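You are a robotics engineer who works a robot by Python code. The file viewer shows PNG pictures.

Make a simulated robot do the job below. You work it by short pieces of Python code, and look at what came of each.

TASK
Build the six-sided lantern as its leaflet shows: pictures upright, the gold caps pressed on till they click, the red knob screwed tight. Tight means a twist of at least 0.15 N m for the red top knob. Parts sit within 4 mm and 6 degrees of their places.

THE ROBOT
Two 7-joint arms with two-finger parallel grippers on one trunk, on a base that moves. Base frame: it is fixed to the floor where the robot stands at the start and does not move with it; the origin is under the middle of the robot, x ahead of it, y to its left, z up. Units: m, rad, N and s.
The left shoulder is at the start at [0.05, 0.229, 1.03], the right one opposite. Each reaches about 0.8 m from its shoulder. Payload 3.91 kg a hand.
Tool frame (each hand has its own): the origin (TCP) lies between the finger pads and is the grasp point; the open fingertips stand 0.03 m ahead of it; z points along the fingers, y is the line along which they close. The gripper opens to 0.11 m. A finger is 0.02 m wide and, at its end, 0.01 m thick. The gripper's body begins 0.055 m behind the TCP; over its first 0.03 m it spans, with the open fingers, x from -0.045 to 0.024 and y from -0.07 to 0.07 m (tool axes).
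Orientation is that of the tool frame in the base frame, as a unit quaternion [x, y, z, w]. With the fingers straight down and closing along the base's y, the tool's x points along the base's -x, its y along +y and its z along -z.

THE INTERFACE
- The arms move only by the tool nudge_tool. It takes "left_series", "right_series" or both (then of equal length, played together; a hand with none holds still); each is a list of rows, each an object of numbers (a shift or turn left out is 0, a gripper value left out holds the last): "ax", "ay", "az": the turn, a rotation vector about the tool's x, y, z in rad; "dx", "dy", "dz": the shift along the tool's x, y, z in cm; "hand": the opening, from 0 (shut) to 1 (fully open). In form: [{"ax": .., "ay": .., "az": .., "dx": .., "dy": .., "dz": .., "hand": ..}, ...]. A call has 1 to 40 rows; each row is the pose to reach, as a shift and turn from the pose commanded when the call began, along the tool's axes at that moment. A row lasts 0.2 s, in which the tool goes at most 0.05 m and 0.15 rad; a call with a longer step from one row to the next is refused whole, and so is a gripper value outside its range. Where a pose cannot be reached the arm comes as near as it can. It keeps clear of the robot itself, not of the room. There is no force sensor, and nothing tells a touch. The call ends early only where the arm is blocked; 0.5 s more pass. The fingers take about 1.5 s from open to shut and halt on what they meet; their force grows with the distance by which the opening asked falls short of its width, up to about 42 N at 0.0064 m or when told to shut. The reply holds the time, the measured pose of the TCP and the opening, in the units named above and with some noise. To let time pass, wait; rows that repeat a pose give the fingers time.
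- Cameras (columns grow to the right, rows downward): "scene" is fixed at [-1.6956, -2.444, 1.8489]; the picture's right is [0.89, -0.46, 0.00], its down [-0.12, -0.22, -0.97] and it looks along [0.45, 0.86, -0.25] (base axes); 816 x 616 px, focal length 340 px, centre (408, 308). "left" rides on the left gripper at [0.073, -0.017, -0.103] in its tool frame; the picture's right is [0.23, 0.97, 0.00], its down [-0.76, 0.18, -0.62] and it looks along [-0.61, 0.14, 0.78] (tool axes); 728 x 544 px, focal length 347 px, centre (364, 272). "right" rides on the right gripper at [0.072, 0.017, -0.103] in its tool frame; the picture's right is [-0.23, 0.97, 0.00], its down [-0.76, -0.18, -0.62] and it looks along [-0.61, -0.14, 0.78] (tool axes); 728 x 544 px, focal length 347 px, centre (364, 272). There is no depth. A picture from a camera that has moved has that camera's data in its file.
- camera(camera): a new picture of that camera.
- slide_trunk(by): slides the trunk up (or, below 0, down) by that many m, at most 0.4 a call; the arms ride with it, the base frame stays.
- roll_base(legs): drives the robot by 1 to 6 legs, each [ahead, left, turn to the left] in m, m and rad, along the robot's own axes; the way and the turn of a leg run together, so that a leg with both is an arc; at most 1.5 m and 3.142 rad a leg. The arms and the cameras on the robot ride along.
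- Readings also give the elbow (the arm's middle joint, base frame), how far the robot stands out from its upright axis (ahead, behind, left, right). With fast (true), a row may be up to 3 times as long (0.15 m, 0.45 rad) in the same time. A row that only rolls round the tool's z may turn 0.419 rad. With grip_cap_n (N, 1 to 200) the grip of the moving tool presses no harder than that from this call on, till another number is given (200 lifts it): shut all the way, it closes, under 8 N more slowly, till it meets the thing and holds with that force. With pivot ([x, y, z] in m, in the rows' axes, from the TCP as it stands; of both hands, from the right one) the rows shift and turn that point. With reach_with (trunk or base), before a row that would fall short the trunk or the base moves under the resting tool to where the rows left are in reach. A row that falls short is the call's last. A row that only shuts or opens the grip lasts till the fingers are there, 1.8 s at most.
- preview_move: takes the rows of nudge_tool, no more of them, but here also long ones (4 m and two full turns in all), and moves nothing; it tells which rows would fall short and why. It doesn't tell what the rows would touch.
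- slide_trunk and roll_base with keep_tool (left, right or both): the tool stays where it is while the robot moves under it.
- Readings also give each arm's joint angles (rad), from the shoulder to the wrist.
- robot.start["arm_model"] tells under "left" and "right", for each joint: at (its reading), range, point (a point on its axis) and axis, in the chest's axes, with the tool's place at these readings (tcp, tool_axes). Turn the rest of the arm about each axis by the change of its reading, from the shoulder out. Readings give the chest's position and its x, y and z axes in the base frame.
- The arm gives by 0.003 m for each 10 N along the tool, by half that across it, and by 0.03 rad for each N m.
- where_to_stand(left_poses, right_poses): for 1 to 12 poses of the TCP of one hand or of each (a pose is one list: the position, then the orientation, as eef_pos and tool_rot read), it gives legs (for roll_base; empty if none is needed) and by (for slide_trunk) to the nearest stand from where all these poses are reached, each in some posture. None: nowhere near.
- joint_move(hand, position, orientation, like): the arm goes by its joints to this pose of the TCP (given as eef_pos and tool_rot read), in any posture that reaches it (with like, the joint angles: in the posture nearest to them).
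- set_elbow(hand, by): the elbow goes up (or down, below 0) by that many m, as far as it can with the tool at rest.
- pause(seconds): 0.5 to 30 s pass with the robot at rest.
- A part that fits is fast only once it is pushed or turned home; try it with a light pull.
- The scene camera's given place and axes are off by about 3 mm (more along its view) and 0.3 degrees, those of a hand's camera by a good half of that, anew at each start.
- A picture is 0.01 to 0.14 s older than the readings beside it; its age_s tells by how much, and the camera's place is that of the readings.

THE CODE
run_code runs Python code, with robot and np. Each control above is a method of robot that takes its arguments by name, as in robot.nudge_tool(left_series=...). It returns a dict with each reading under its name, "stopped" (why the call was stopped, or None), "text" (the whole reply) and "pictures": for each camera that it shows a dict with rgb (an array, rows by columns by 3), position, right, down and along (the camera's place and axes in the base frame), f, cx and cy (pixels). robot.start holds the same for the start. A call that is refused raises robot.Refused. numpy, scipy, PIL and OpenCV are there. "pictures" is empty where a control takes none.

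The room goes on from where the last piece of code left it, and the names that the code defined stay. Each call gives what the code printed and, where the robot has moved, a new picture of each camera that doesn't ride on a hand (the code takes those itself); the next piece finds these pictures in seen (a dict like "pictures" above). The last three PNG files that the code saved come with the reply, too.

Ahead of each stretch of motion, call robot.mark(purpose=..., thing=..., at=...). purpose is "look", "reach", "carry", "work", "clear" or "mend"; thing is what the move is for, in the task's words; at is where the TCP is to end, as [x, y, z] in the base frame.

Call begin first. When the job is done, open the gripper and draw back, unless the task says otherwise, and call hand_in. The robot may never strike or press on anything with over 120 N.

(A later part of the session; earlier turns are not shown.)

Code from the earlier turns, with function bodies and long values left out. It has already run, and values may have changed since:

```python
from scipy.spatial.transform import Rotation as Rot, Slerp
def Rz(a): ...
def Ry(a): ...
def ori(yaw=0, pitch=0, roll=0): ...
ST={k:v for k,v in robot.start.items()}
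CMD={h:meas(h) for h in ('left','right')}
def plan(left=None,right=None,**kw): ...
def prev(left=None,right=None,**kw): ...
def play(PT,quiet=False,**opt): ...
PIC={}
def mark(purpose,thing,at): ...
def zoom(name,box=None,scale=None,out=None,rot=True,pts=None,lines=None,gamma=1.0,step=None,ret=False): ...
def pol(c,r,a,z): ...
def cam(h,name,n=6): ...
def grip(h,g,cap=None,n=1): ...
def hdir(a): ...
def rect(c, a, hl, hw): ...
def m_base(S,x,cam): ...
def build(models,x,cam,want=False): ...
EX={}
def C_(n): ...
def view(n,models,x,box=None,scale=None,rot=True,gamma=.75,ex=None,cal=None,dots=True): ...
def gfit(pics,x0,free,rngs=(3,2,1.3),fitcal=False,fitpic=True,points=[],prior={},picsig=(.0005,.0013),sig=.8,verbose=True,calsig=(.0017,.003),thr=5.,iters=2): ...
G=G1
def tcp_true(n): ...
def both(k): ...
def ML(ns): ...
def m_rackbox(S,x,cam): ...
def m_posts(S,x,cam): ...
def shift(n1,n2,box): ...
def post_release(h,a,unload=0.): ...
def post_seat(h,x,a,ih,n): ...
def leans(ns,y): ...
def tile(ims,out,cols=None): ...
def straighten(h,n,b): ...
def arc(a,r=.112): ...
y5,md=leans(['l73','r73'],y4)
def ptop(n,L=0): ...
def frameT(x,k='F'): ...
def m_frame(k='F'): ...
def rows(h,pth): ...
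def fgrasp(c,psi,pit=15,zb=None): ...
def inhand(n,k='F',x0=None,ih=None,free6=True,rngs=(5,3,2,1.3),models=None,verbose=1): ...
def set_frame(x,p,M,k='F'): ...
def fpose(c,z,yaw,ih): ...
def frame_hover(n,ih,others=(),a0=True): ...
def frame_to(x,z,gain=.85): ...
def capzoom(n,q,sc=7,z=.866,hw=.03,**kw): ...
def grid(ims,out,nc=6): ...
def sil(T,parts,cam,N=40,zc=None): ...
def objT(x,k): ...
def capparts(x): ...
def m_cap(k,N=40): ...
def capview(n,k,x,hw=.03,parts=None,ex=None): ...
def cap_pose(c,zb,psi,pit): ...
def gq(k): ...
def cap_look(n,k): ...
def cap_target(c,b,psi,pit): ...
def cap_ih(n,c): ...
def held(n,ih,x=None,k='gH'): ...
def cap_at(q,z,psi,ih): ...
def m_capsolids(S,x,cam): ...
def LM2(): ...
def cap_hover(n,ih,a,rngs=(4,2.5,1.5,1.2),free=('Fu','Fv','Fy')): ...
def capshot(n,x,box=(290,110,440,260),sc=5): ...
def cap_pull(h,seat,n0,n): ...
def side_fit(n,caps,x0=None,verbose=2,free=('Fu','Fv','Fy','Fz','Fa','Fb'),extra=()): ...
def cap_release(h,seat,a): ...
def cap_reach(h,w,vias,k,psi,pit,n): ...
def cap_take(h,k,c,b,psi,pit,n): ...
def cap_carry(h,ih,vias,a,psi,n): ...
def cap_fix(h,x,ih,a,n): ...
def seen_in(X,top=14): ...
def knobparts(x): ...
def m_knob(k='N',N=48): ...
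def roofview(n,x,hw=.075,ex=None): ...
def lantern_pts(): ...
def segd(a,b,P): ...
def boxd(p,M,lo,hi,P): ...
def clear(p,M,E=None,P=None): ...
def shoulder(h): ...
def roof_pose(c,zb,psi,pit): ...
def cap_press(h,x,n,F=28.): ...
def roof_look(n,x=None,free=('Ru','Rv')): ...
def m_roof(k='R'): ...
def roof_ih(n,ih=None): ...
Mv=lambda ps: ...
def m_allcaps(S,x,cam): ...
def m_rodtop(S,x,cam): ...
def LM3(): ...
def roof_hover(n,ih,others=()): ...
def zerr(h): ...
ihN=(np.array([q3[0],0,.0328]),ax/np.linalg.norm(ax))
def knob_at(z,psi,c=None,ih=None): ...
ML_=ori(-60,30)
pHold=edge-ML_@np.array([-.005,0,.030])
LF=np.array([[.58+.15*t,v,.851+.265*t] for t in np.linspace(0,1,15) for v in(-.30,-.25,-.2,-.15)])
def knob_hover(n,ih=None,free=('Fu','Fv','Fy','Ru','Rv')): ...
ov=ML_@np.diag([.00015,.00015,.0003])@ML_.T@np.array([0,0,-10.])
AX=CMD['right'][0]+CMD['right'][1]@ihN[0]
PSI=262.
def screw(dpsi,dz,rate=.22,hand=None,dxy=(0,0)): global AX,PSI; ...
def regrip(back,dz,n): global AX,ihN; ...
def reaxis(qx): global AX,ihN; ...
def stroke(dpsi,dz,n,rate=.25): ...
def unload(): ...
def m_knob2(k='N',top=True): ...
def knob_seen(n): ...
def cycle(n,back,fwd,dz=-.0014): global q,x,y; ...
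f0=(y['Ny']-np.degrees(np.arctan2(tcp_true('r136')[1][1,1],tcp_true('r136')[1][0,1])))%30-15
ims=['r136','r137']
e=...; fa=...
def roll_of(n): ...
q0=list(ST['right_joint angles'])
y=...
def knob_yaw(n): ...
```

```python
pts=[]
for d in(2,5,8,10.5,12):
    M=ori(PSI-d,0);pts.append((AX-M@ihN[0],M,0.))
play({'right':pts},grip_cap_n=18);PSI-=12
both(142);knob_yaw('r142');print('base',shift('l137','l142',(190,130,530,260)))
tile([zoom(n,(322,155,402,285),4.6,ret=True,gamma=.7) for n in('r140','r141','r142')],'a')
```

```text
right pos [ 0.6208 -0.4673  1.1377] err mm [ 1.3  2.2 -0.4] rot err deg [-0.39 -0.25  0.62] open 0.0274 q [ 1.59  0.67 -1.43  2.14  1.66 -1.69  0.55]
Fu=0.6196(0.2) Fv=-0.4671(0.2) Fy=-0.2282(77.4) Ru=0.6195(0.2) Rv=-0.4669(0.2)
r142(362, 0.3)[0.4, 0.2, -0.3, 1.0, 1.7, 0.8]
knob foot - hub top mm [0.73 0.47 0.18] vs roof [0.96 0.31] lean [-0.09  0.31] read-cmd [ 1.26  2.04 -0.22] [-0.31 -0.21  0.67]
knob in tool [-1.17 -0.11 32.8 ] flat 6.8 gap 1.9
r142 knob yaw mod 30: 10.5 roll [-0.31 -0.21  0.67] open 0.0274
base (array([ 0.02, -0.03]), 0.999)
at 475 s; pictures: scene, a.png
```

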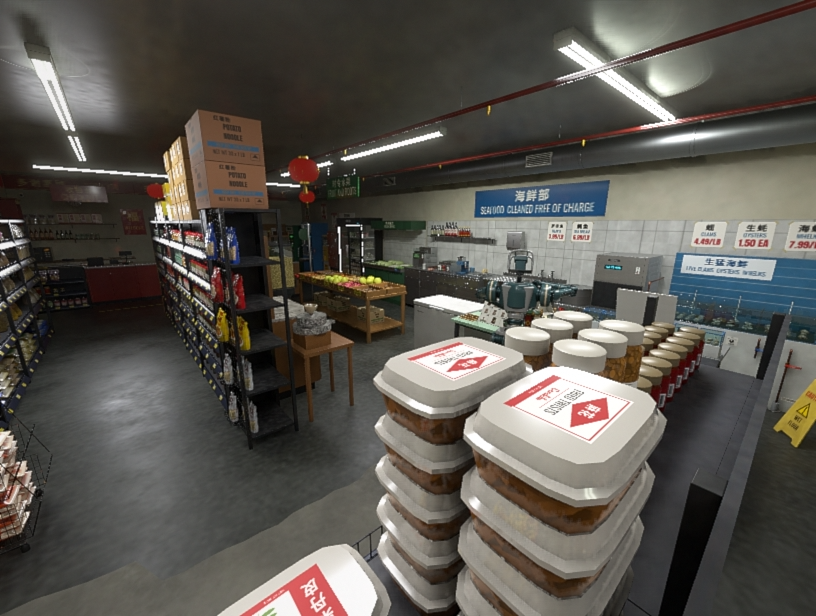

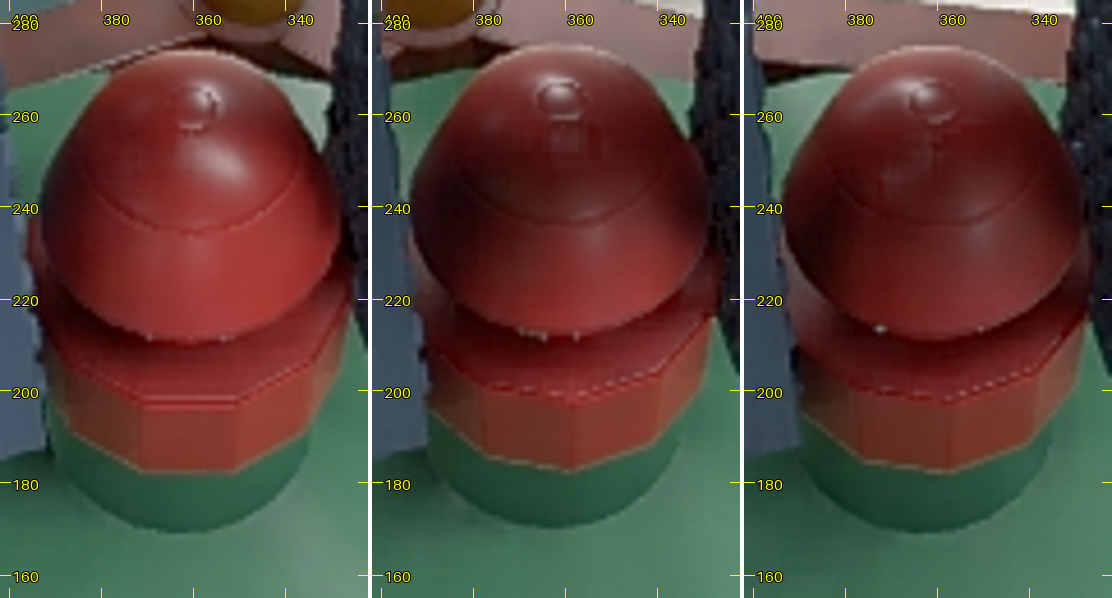

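```python
screw(-8,0.,rate=.05);both(143);knob_yaw('r143');print('base',shift('l137','l143',(190,130,530,260)))
tile([zoom(n,(322,155,402,285),4.6,ret=True,gamma=.7) for n in('r141','r142','r143')],'a')
```

```text
right pos [ 0.6195 -0.4677  1.1381] err mm [0.1 1.7 0. ] rot err deg [-0.4  -0.22  0.84] open 0.0274 q [ 1.59  0.66 -1.44  2.14  1.67 -1.7   0.69]
Fu=0.6195(0.2) Fv=-0.4670(0.2) Fy=-0.1813(82.2) Ru=0.6193(0.2) Rv=-0.4670(0.2)
r143(370, 0.32)[-0.6, 0.3, 0.4, 0.5, 1.8, 0.9]
knob foot - hub top mm [0.8  0.51 0.04] vs roof [1.21 0.4 ] lean [-0.07  0.34] read-cmd [0.26 2.04 0.05] [-0.38 -0.18  0.82]
knob in tool [-1.08 -0.11 32.8 ] flat 9.4 gap 1.68
r143 knob yaw mod 30: 5.2 roll [-0.38 -0.18  0.82] open 0.0274
base (array([0.02, 0.02]), 0.999)
at 476 s; pictures: scene, a.png
```

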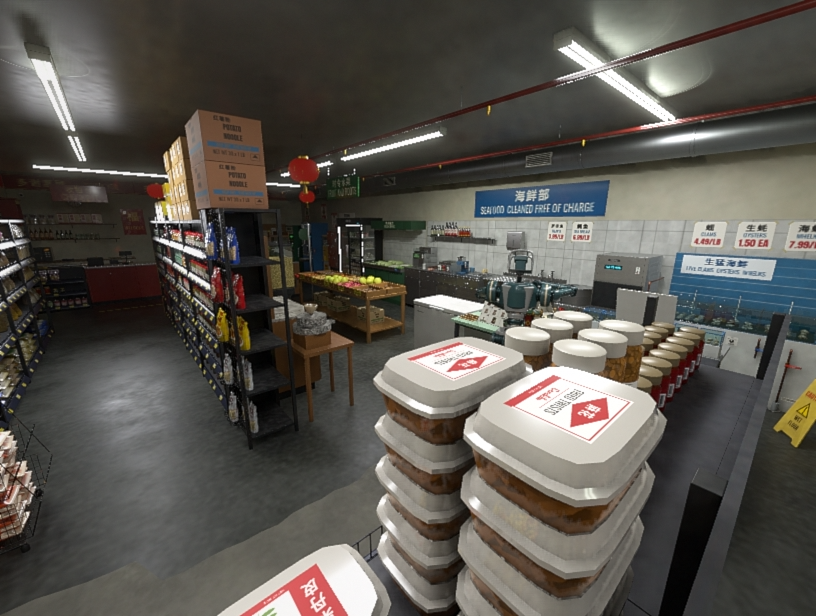

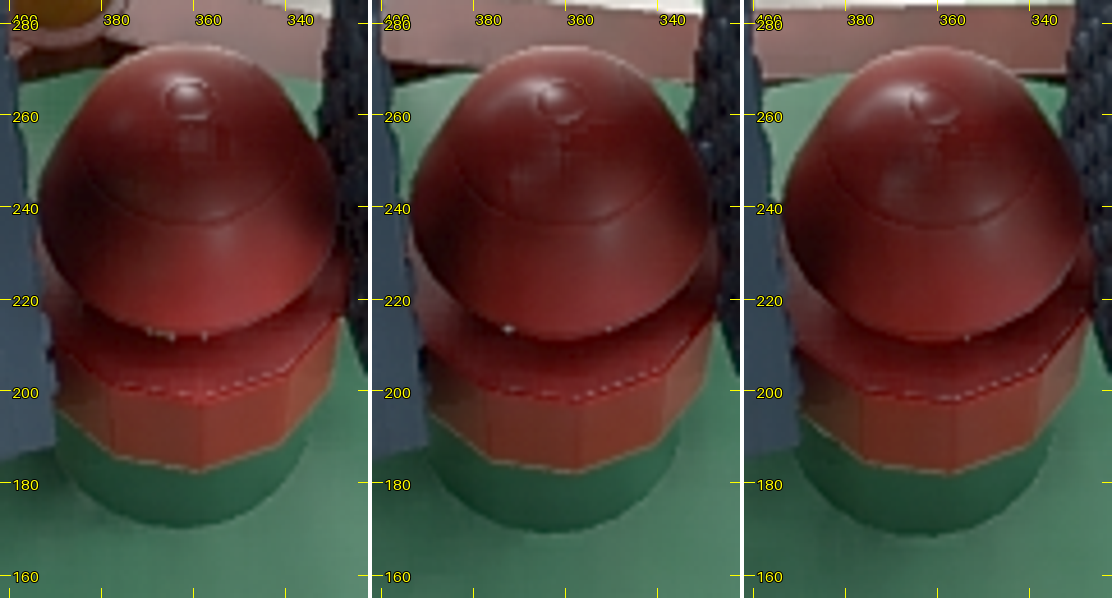

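```python
cam('right','r144',14)
mark('clear','red knob',CMD['right'][0]+[0,0,.05]);grip('right',.42);cam('right','r145',14)
a,b_=roll_of('r144'),roll_of('r145');print(a,b_,'twist N m',np.radians(a[2]-b_[2])/.03)
for n in('r144','r145'):
    knob_yaw(n);t,M=tcp_true(n);print(n,'true yaw',np.degrees(np.arctan2(-M[1,0],-M[0,0])))
tile([zoom(n,(322,155,402,285),4.6,ret=True,gamma=.7) for n in('r144','r145')],'a')
```

```text
right opening 0.0462 t 476.5
[-0.3778 -0.1808  0.8195] [-0.4191 -0.1399 -0.177 ] twist N m 0.5797568001883421
Fu=0.6194(0.2) Fv=-0.4671(0.2) Fy=-0.1718(81.5) Ru=0.6192(0.2) Rv=-0.4670(0.2)
r144(374, 0.33)[-0.6, 0.3, 0.3, 0.5, 2.1, 0.7]
knob foot - hub top mm [0.75 0.48 0.11] vs roof [1.21 0.39] lean [-0.07  0.34] read-cmd [0.26 2.04 0.05] [-0.38 -0.18  0.82]
knob in tool [-1.08 -0.11 32.8 ] flat 9.1 gap 1.63
r144 knob yaw mod 30: 4.9 roll [-0.38 -0.18  0.82] open 0.0274
r144 true yaw 70.86544725963819
Fu=0.6194(0.2) Fv=-0.4671(0.2) Fy=-0.1402(90.5) Ru=0.6192(0.2) Rv=-0.4672(0.2)
r145(339, 0.33)[-0.5, 1.1, 0.2, -0.9, 1.6, 0.2]
knob foot - hub top mm [ 0.43  0.33 -1.09] vs roof [0.97 0.39] lean [-0.1   0.33] read-cmd [-0.46  1.25 -1.86] [-0.42 -0.14 -0.18]
knob in tool [-1.55 -0.43 32.8 ] flat 10.5 gap 1.26
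r145 knob yaw mod 30: 5.4 roll [-0.42 -0.14 -0.18] open 0.0462
r145 true yaw 69.87321836388858
at 477 s; pictures: scene, a.png
```

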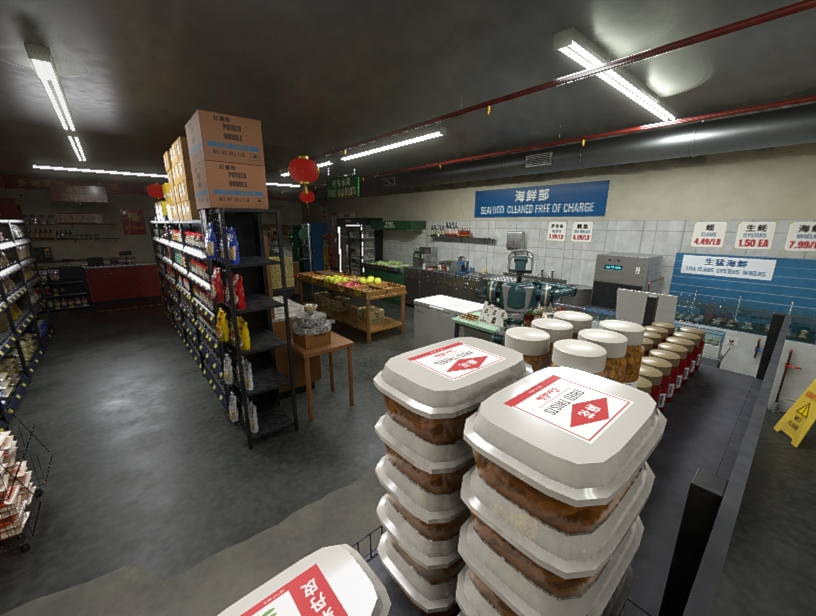

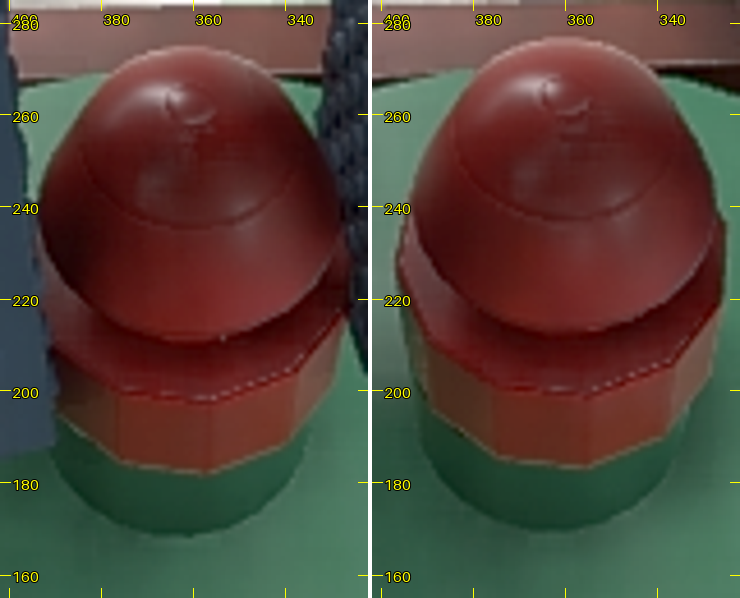

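```python
pr_=CMD['right'][0];pl=CMD['left'][0]
wr=[(pr_+[0,0,.015],None,.42,.012),(pr_+[0,0,.052],None,.42,.022),([.665,-.62,1.2],ori(90,15),1.),([.70,-.73,1.18],ori(107,30),1.)]
wl=[(pl-ov+[0,0,.003],None,.3,.004),(pHold-ML_[:,2]*.06,None,.3,.02),([.515,-.27,1.04],ori(-64,36),1.),([.515,-.225,1.11],ori(-66,40),1.)]
mark('clear','lantern',wr[-1][0])
r=prev(left=wl,right=wr);assert 'every row' in r['text']
PT=plan(wl,wr);print([ (round(p[2],3),g,min(clear(p,M,P=LF).values())) for p,M,g in PT['left']])
play(PT);both(146)
tile([zoom('l146',(200,20,520,340),2.8,ret=True,gamma=.8),zoom('r146',(200,20,520,340),2.8,ret=True,gamma=.8)],'a')
```

```text
every row is in reach
[(np.float64(0.901), 0.3, 0.034), (np.float64(0.905), 0.3, 0.036), (np.float64(0.917), 0.3, 0.045), (np.float64(0.932), 0.3, 0.047), (np.float64(0.946), 0.3, 0.049), (np.float64(0.964), 1.0, 0.051), (np.float64(0.989), 1.0, 0.062), (np.float64(1.014), 1.0, 0.078), (np.float64(1.038), 1.0, 0.096), (np.float64(1.067), 1.0, 0.109), (np.float64(1.096), 1.0, 0.124), (np.float64(1.11), 1.0, 0.131)]
left pos [ 0.5138 -0.2239  1.1095] err mm [-1.2  1.1 -0.5] rot err deg [ 0.02 -0.    0.15] open 0.1096 q [ 1.75  1.2  -1.88  2.18  2.05 -0.88 -0.84]
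right pos [ 0.7002 -0.7289  1.1814] err mm [0.2 1.1 1.4] rot err deg [-0.05 -0.11 -0.16] open 0.1098 q [ 1.46  1.77 -1.26  2.03  2.15 -1.51 -1.12]
at 480 s; pictures: scene, a.png
```

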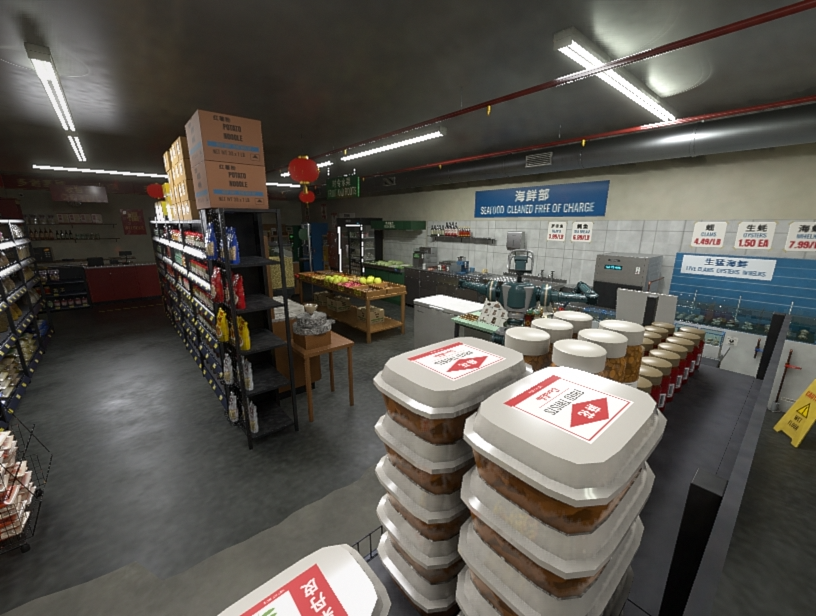

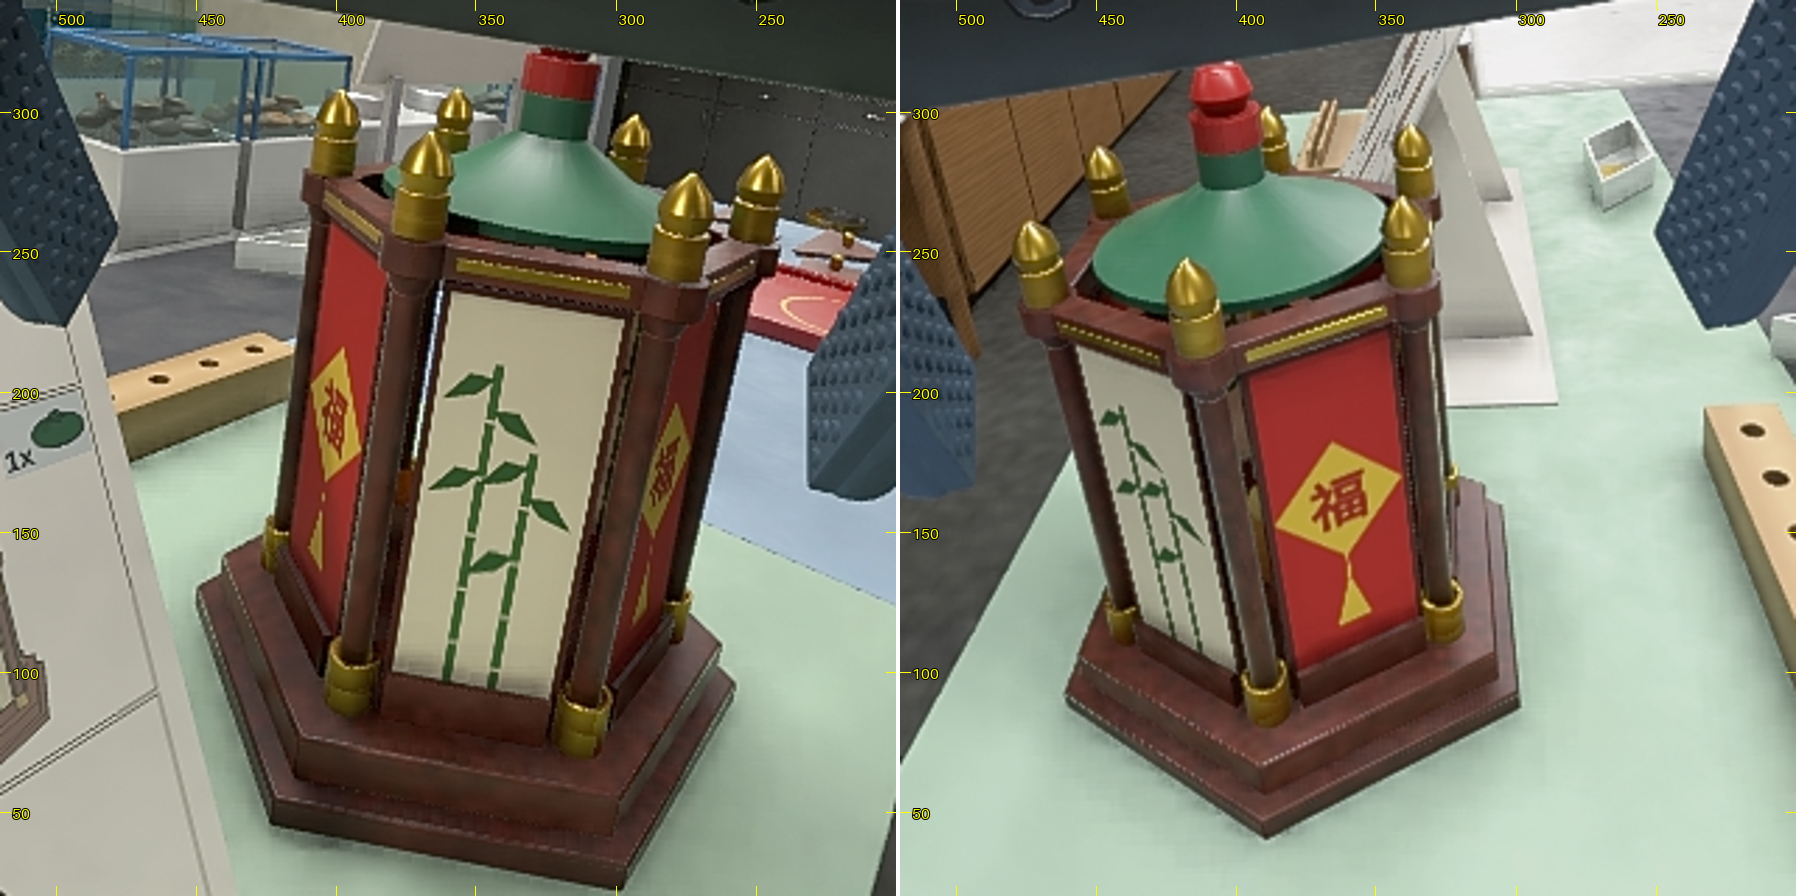

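```python
md=ML((0,60,120,180,240,300))+[m_posts,m_frame(),m_allcaps,m_roof(),m_rackbox]
y=dict(G);y.update({k:y5[k] for k in y5 if k.endswith('L') and k[0]=='P'});y['P180L']=-1.3;y['P240L']=0.;y['Fz']=1.0472
Ls=['P%dL'%n for n in range(0,360,60)]
y,_,ex=gfit({n:md for n in('l146','r146')},y,Ls+['cu','cv','a0','Fu','Fv','Fy','Fz','Ru','Rv','Rz'],rngs=(4,3,2,1.2),verbose=2,prior=dict({k:(y[k],1.5) for k in Ls},cu=(G['cu'],.001),cv=(G['cv'],.001)),picsig=(.0008,.002));EX.update(ex)
for n in('l146','r146'): side_fit(n,[30,90,150,210,270,330],verbose=0)
tile([view('l146',md,y,(230,150,440,335),4.3),view('r146',md,y,(300,150,500,335),4.3)],'a')
tile([zoom('l146',(290,280,350,330),12,ret=True),zoom('r146',(375,268,435,322),12,ret=True)],'b')
```

```text
P0L=1.8963(137.9) P60L=0.0172(107.4) P120L=3.1965(247.0) P180L=-2.1244(148.4) P240L=0.5119(138.2) P300L=-1.4161(382.1) cu=0.6198(0.1) cv=-0.4670(0.2) a0=-0.1183(70.3) Fu=0.6196(0.2) Fv=-0.4671(0.3) Fy=-0.2049(80.8) Fz=1.0473(0.1) Ru=0.6192(0.3) Rv=-0.4666(0.5) Rz=1.0594(0.2)
l146(1100, 0.3)[0.5, 0.3, -0.9, -0.3, 0.3, -0.2]  r146(1226, 0.32)[0.1, -0.3, 0.7, -0.7, 0.4, 0.9]
30 cap foot - boss top mm [0.1  0.09 0.3 ]
90 cap foot - boss top mm [-0.17 -0.06  0.69]
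150 cap foot - boss top mm [0.04 0.03 0.7 ]
210 cap foot - boss top mm [0.38 0.08 0.23]
270 cap foot - boss top mm [0.25 0.11 0.15]
330 cap foot - boss top mm [-0.19 -0.13  0.21]
30 cap foot - boss top mm [0.06 0.01 0.35]
90 cap foot - boss top mm [ 0.24  0.06 -0.98]
150 cap foot - boss top mm [ 0.26  0.11 -0.21]
210 cap foot - boss top mm [0.17 0.07 0.22]
270 cap foot - boss top mm [0.23 0.07 0.52]
330 cap foot - boss top mm [-0.43 -0.02  0.49]
at 480 s; pictures: a.png, b.png
```

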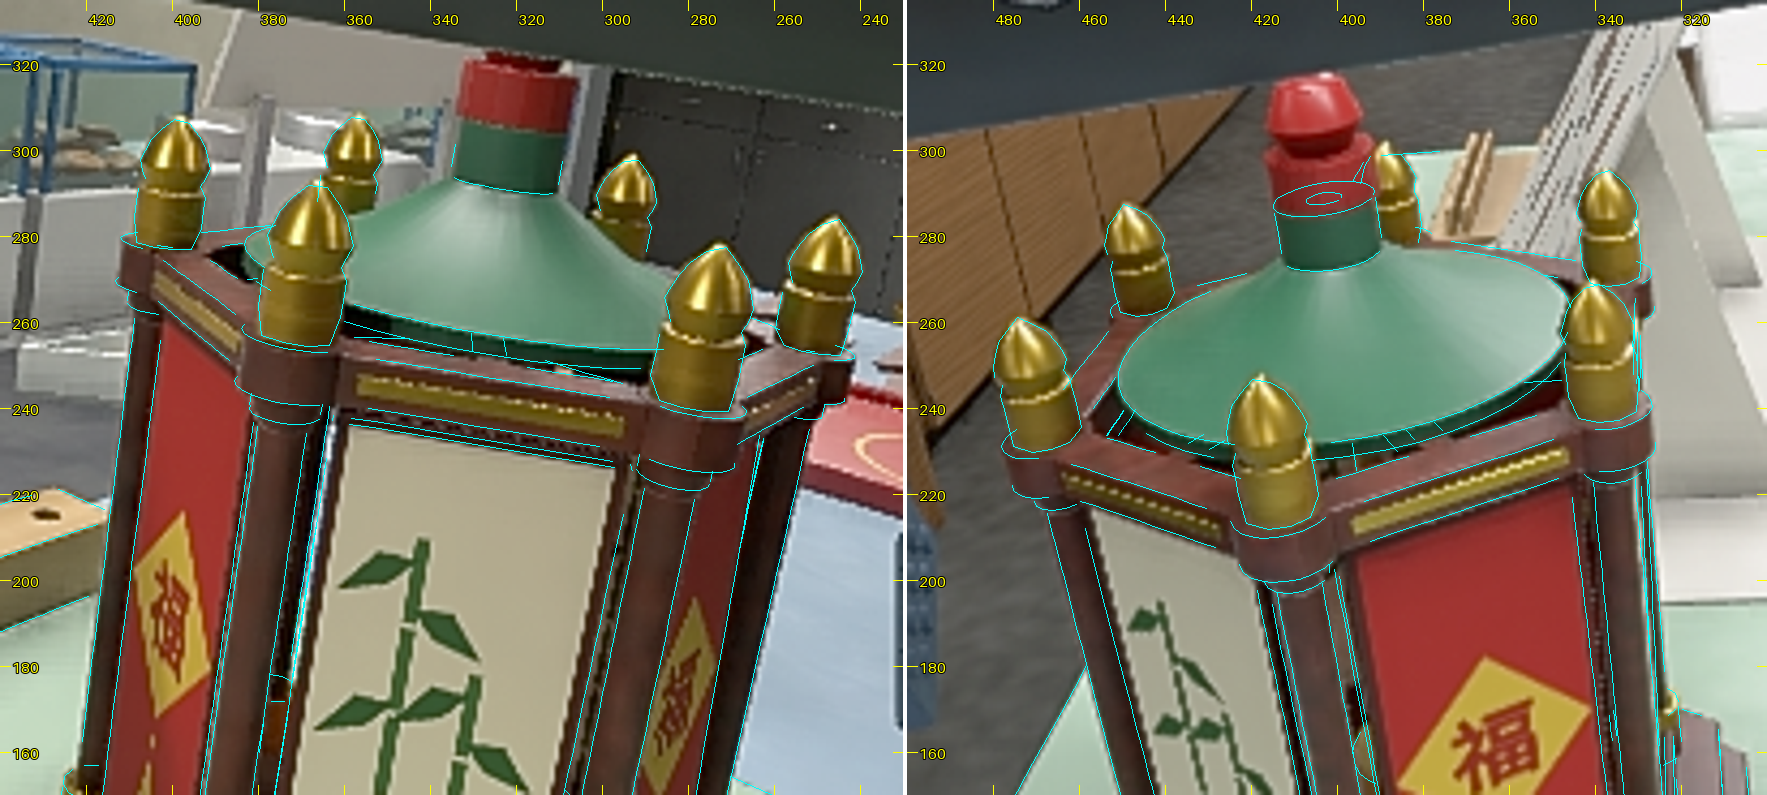

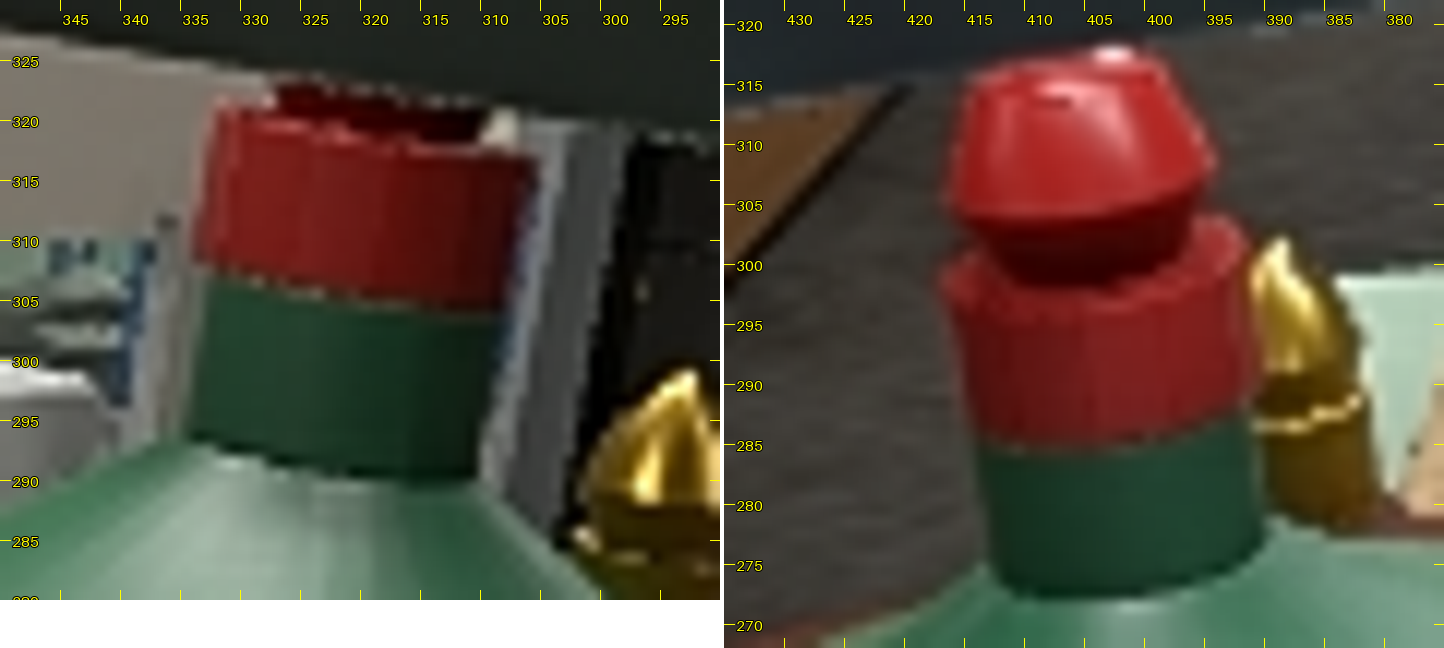

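```python
def m_art(n):
    k='P%d'%n
    def f(S,x,cam):
        M=Rz(n+x['a0'])@Ry(x[k+'L']);b=pol((x['cu'],x['cv']),x['ap']+x.get(k+'o',0),n+x['a0'],x['zt']+x['h2'])+hdir(n+90)*x.get(k+'s',0)
        F=lambda X:M@np.array(X)+b;e=x['pt']/2;w=x['aw'];t=x['at']
        for sg in(1,-1): S.seg(F([e,sg*w,.022]),F([e,sg*w,t]),30,'art',.02)
        S.seg(F([e,-w,t]),F([e,w,t]),12,'art')
        if S.want: S.solid(rect((0,0),0,x['pw']/2,x['pt']/2*.8),0,x['ph'],(b,M))
    return f
def occl(models):
    return lambda S,x_,c:S.sol.extend(build(models,x_,c,True).sol) if S.want else None
y0=dict(y);y0.update({k:0. for k in Ls},aw=.0285,at=.1625)
for n in range(0,360,60): y0['P%ds'%n]=0.;y0['P%do'%n]=0.
oc=occl([m_base,m_posts,m_frame(),m_roof()]);art=[m_art(n) for n in range(0,360,60)]+[oc]
tile([view('l146',art,y0,(250,80,425,275),4.6),view('r146',art,y0,(315,80,470,240),5.6)],'a')
tile([view('l115',art,y0,(245,60,435,265),4.4),view('r73',[m_art(300),m_art(240)],y0,(370,120,530,295),5)],'b')
```

```text
at 480 s; pictures: a.png, b.png
```

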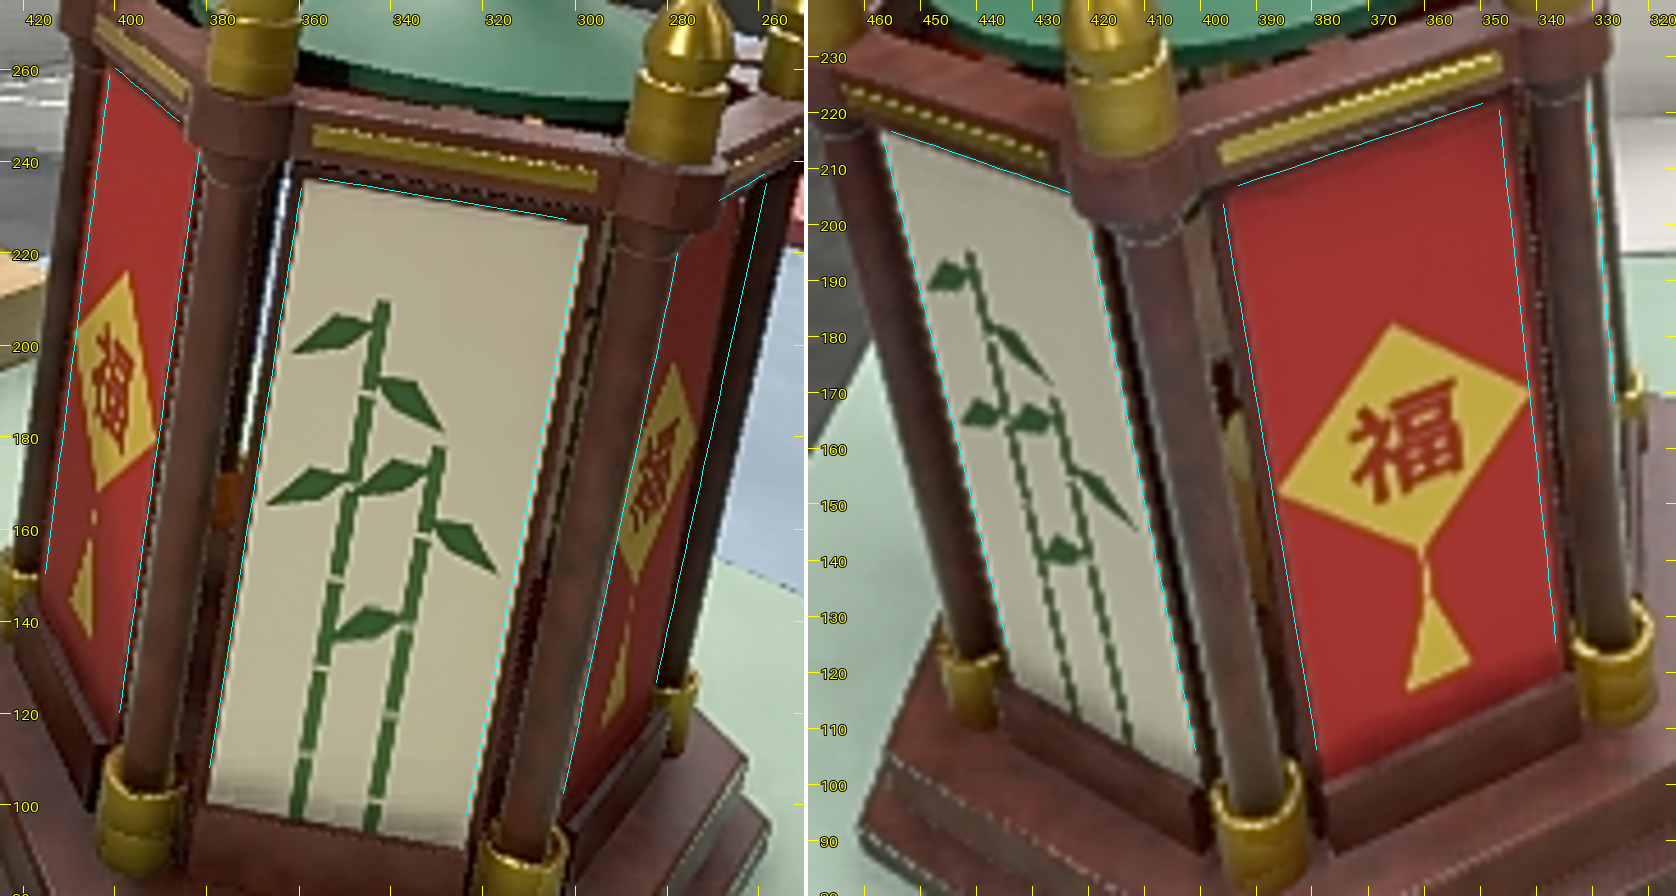

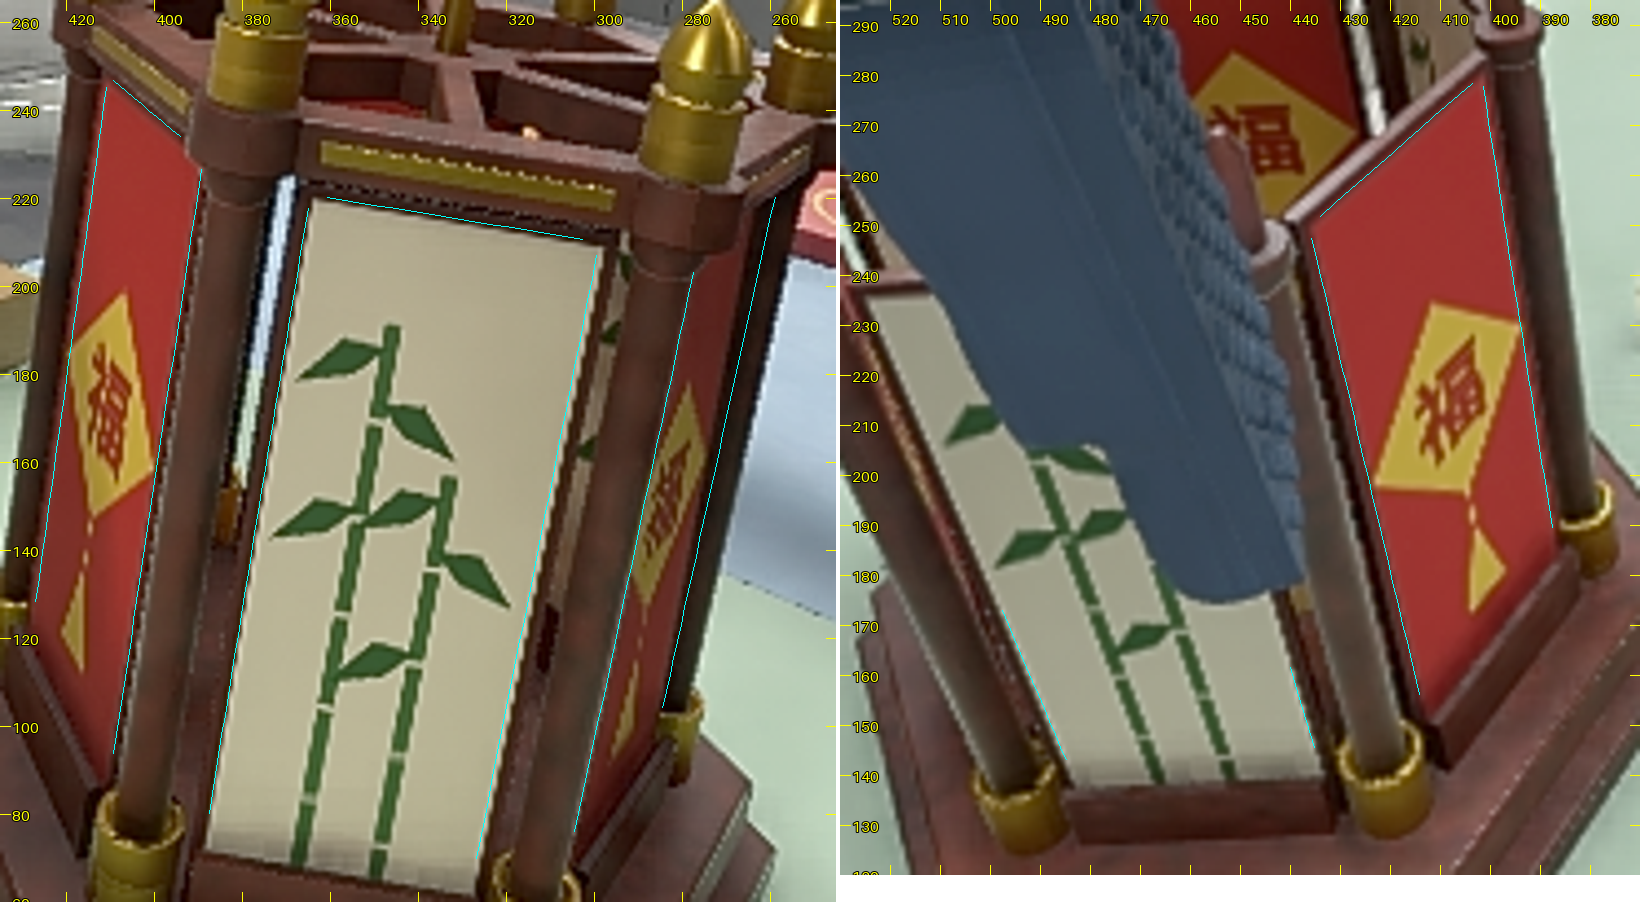

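```python
def m_deco(n):
    k='P%d'%n
    def f(S,x,cam):
        M=Rz(n+x['a0'])@Ry(x[k+'L']);b=pol((x['cu'],x['cv']),x['ap']+x.get(k+'o',0),n+x['a0'],x['zt']+x['h2'])+hdir(n+90)*x.get(k+'s',0)
        F=lambda X:M@np.array(X)+b;e=x['pt']/2;w=x['dw'];z0,z1,z2=x['dz0'],x['dz1'],x['dz2']
        for sg in(1,-1):
            S.seg(F([e,0,z0]),F([e,sg*w,z1]),10,'d',.12);S.seg(F([e,sg*w,z1]),F([e,0,z2]),10,'d',.12)
            S.seg(F([e,0,x['tz1']]),F([e,sg*x['tw_'],x['tz0']]),8,'d',.2)
    return f
y1=dict(y0);y1.update(dw=.028,dz0=.066,dz1=.095,dz2=.124,tz1=.053,tz0=.03,tw_=.007)
y1,_,_=gfit({'r146':[m_deco(300),m_art(300),oc],'r73':[m_deco(300),m_art(300)],'l146':[m_deco(60),m_art(60),oc],'l115':[m_deco(60),m_art(60),oc]},y1,['dw','dz0','dz1','dz2','tz1','tz0','tw_','aw','at','P300s','P60s','P300L','P60L'],rngs=(4,3,2,1.3),fitpic=False,prior=dict(P300L=(0,.2),P60L=(0,.2)))
def fit180(ns,L0=-2.,free=('P180L','P180o','P180s'),occ=True):
    yy=dict(y1);yy['P180L']=L0
    yy,_,_=gfit({n:[m_deco(180),m_art(180),oc if occ else occl([m_base,m_posts])] for n in ns},yy,list(free),rngs=(3,2,1.3),fitpic=False,prior=dict(P180o=(0,.002),P180s=(0,.001)));return yy
yA=fit180(['l146']);yB=fit180(['l115','l121','l109']);yC=fit180(['l87','l88','r91','r92'],L0=-1.5);yD=fit180(['l81','l82','l83'],L0=-1.4,occ=False)
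tile([view('l146',[m_deco(180),m_art(180),oc],yA,(250,90,320,250),5.5),view('l88',[m_deco(180),m_art(180),oc],yC,(200,100,370,250),5),view('l83',[m_deco(180),m_art(180)],yD,(290,0,480,140),4)],'a')
```

```text
dw=0.0285(0.3) dz0=0.0640(0.5) dz1=0.0923(0.4) dz2=0.1207(0.5) tz1=0.0659(10000.0) tz0=-3.4654(10000.0) tw_=1.0827(10000.0) aw=0.0290(0.1) at=0.1654(0.4) P300s=0.0009(0.1) P60s=-0.0008(0.4) P300L=-0.0908(105.3) P60L=0.1250(97.5)
r146(99, 0.11)  r73(112, 0.16)  l146(93, 0.19)  l115(94, 0.2)
P180L=-2.1795(260.6) P180o=0.0005(0.5) P180s=0.0000(0.7)
l146(66, 0.18)
P180L=-1.5332(136.2) P180o=-0.0001(0.3) P180s=-0.0004(0.4)
l115(62, 0.09)  l121(63, 0.17)  l109(63, 0.09)
P180L=-1.5853(111.9) P180o=0.0004(0.2) P180s=0.0004(0.1)
l87(90, 0.11)  l88(86, 0.27)  r91(86, 0.36)  r92(83, 0.36)
P180L=-1.3240(69.8) P180o=-0.0003(0.2) P180s=0.0002(0.1)
l81(43, 0.19)  l82(65, 0.47)  l83(95, 0.28)
at 480 s; pictures: a.png
```

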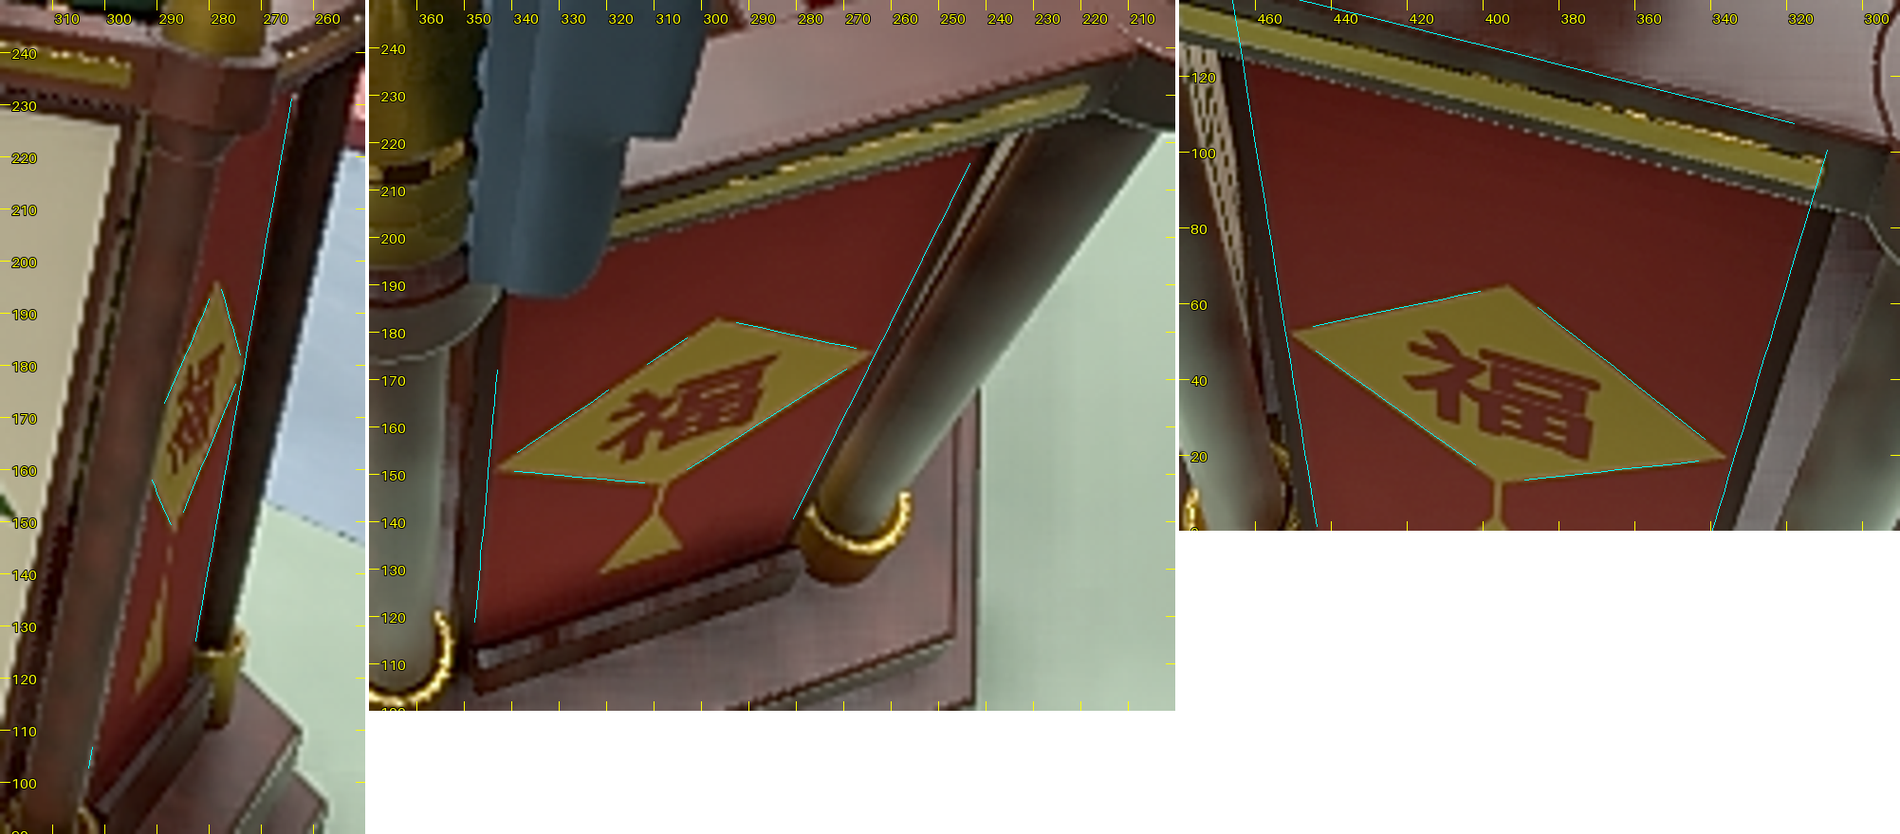

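```python
for ns in(['r112','r113'],['r146']):
    yy=dict(y1);yy['at']=.1622;yy['aw']=.0288
    yy,_,_=gfit({n:[m_art(0),oc] for n in ns},yy,['P0L','P0o','P0s'],rngs=(2.5,1.5),fitpic=False,prior=dict(P0o=(0,.0007),P0s=(0,.001)))
y2=dict(y1);y2['at']=.1622;y3=dict(y2);y3['P0L']=3.
tile([view('r113',[m_art(0),oc],y2,(250,20,360,200),5),view('r146',[m_art(0)],y2,(310,130,350,240),8),view('r146',[m_art(0)],y3,(310,130,350,240),8),zoom(C_('r146'),(310,130,350,240),8,ret=True,gamma=.75)],'a')
zoom('l146',(0,0,728,380),2,out='b',gamma=.8)
```

```text
P0L=-0.0572(85.6) P0o=0.0005(0.2) P0s=-0.0005(0.2)
r112(62, 0.13)  r113(67, 0.13)
P0L=0.4956(397.6) P0o=0.0003(0.5) P0s=0.0000(1.0)
r146(21, 0.17)
at 480 s; pictures: a.png, b.png
```

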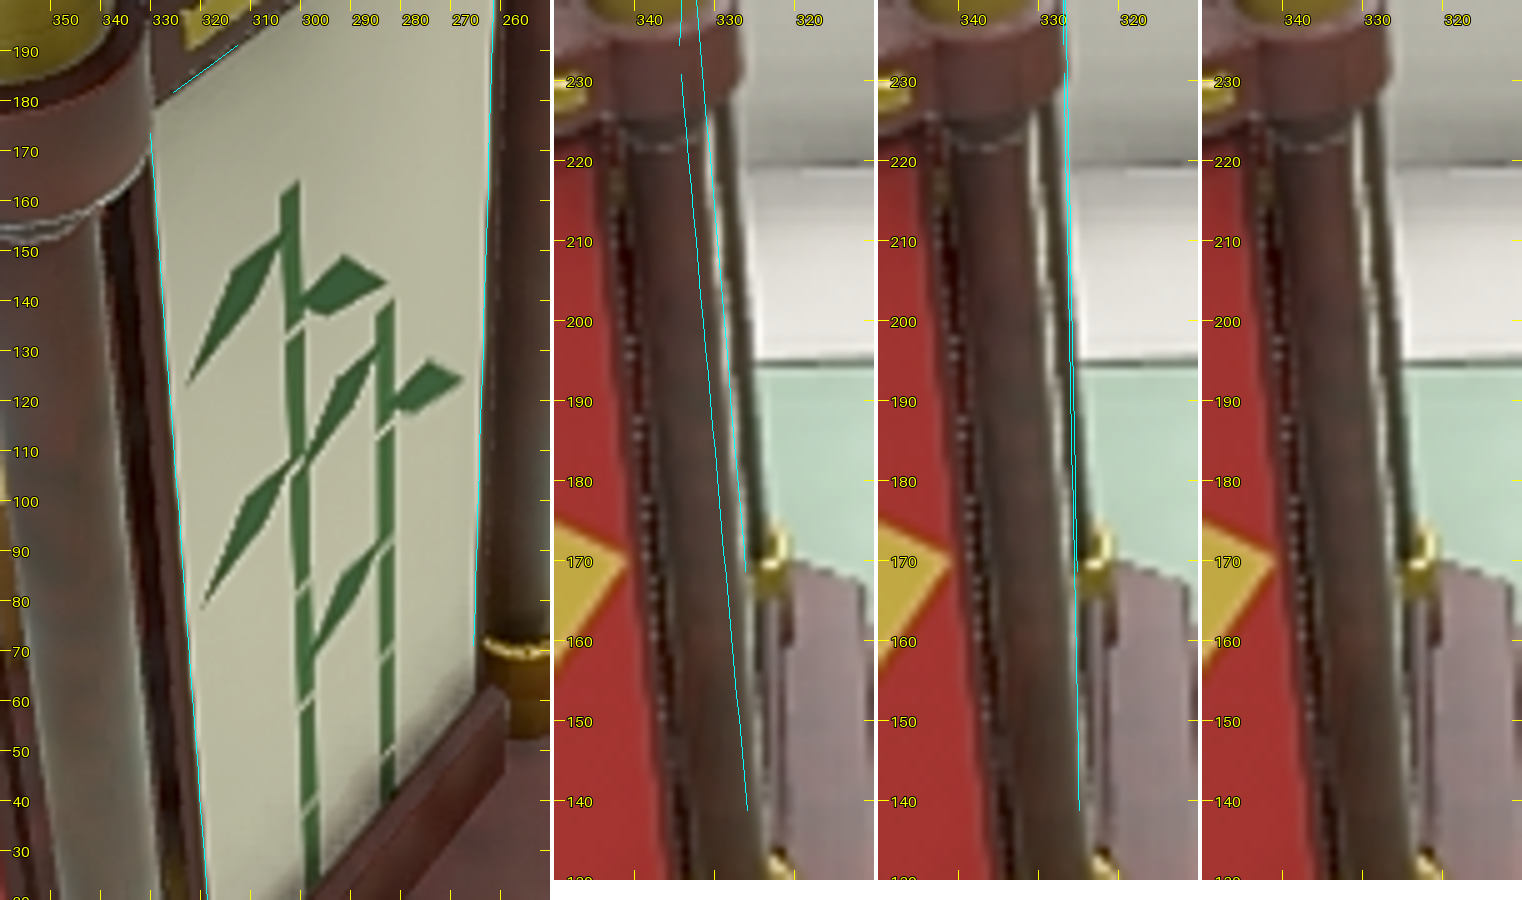

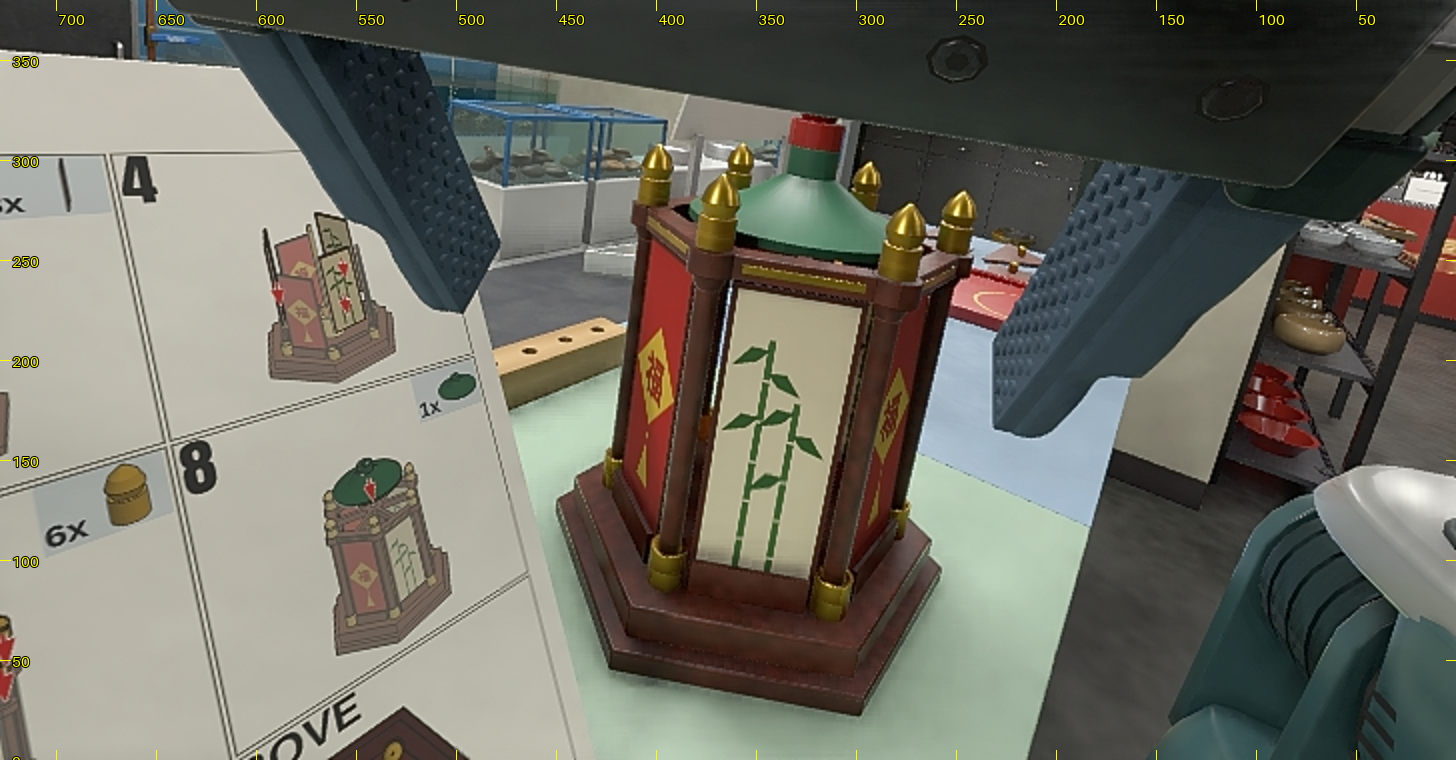

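Request:
hand_in()

```text
Handed in.
```

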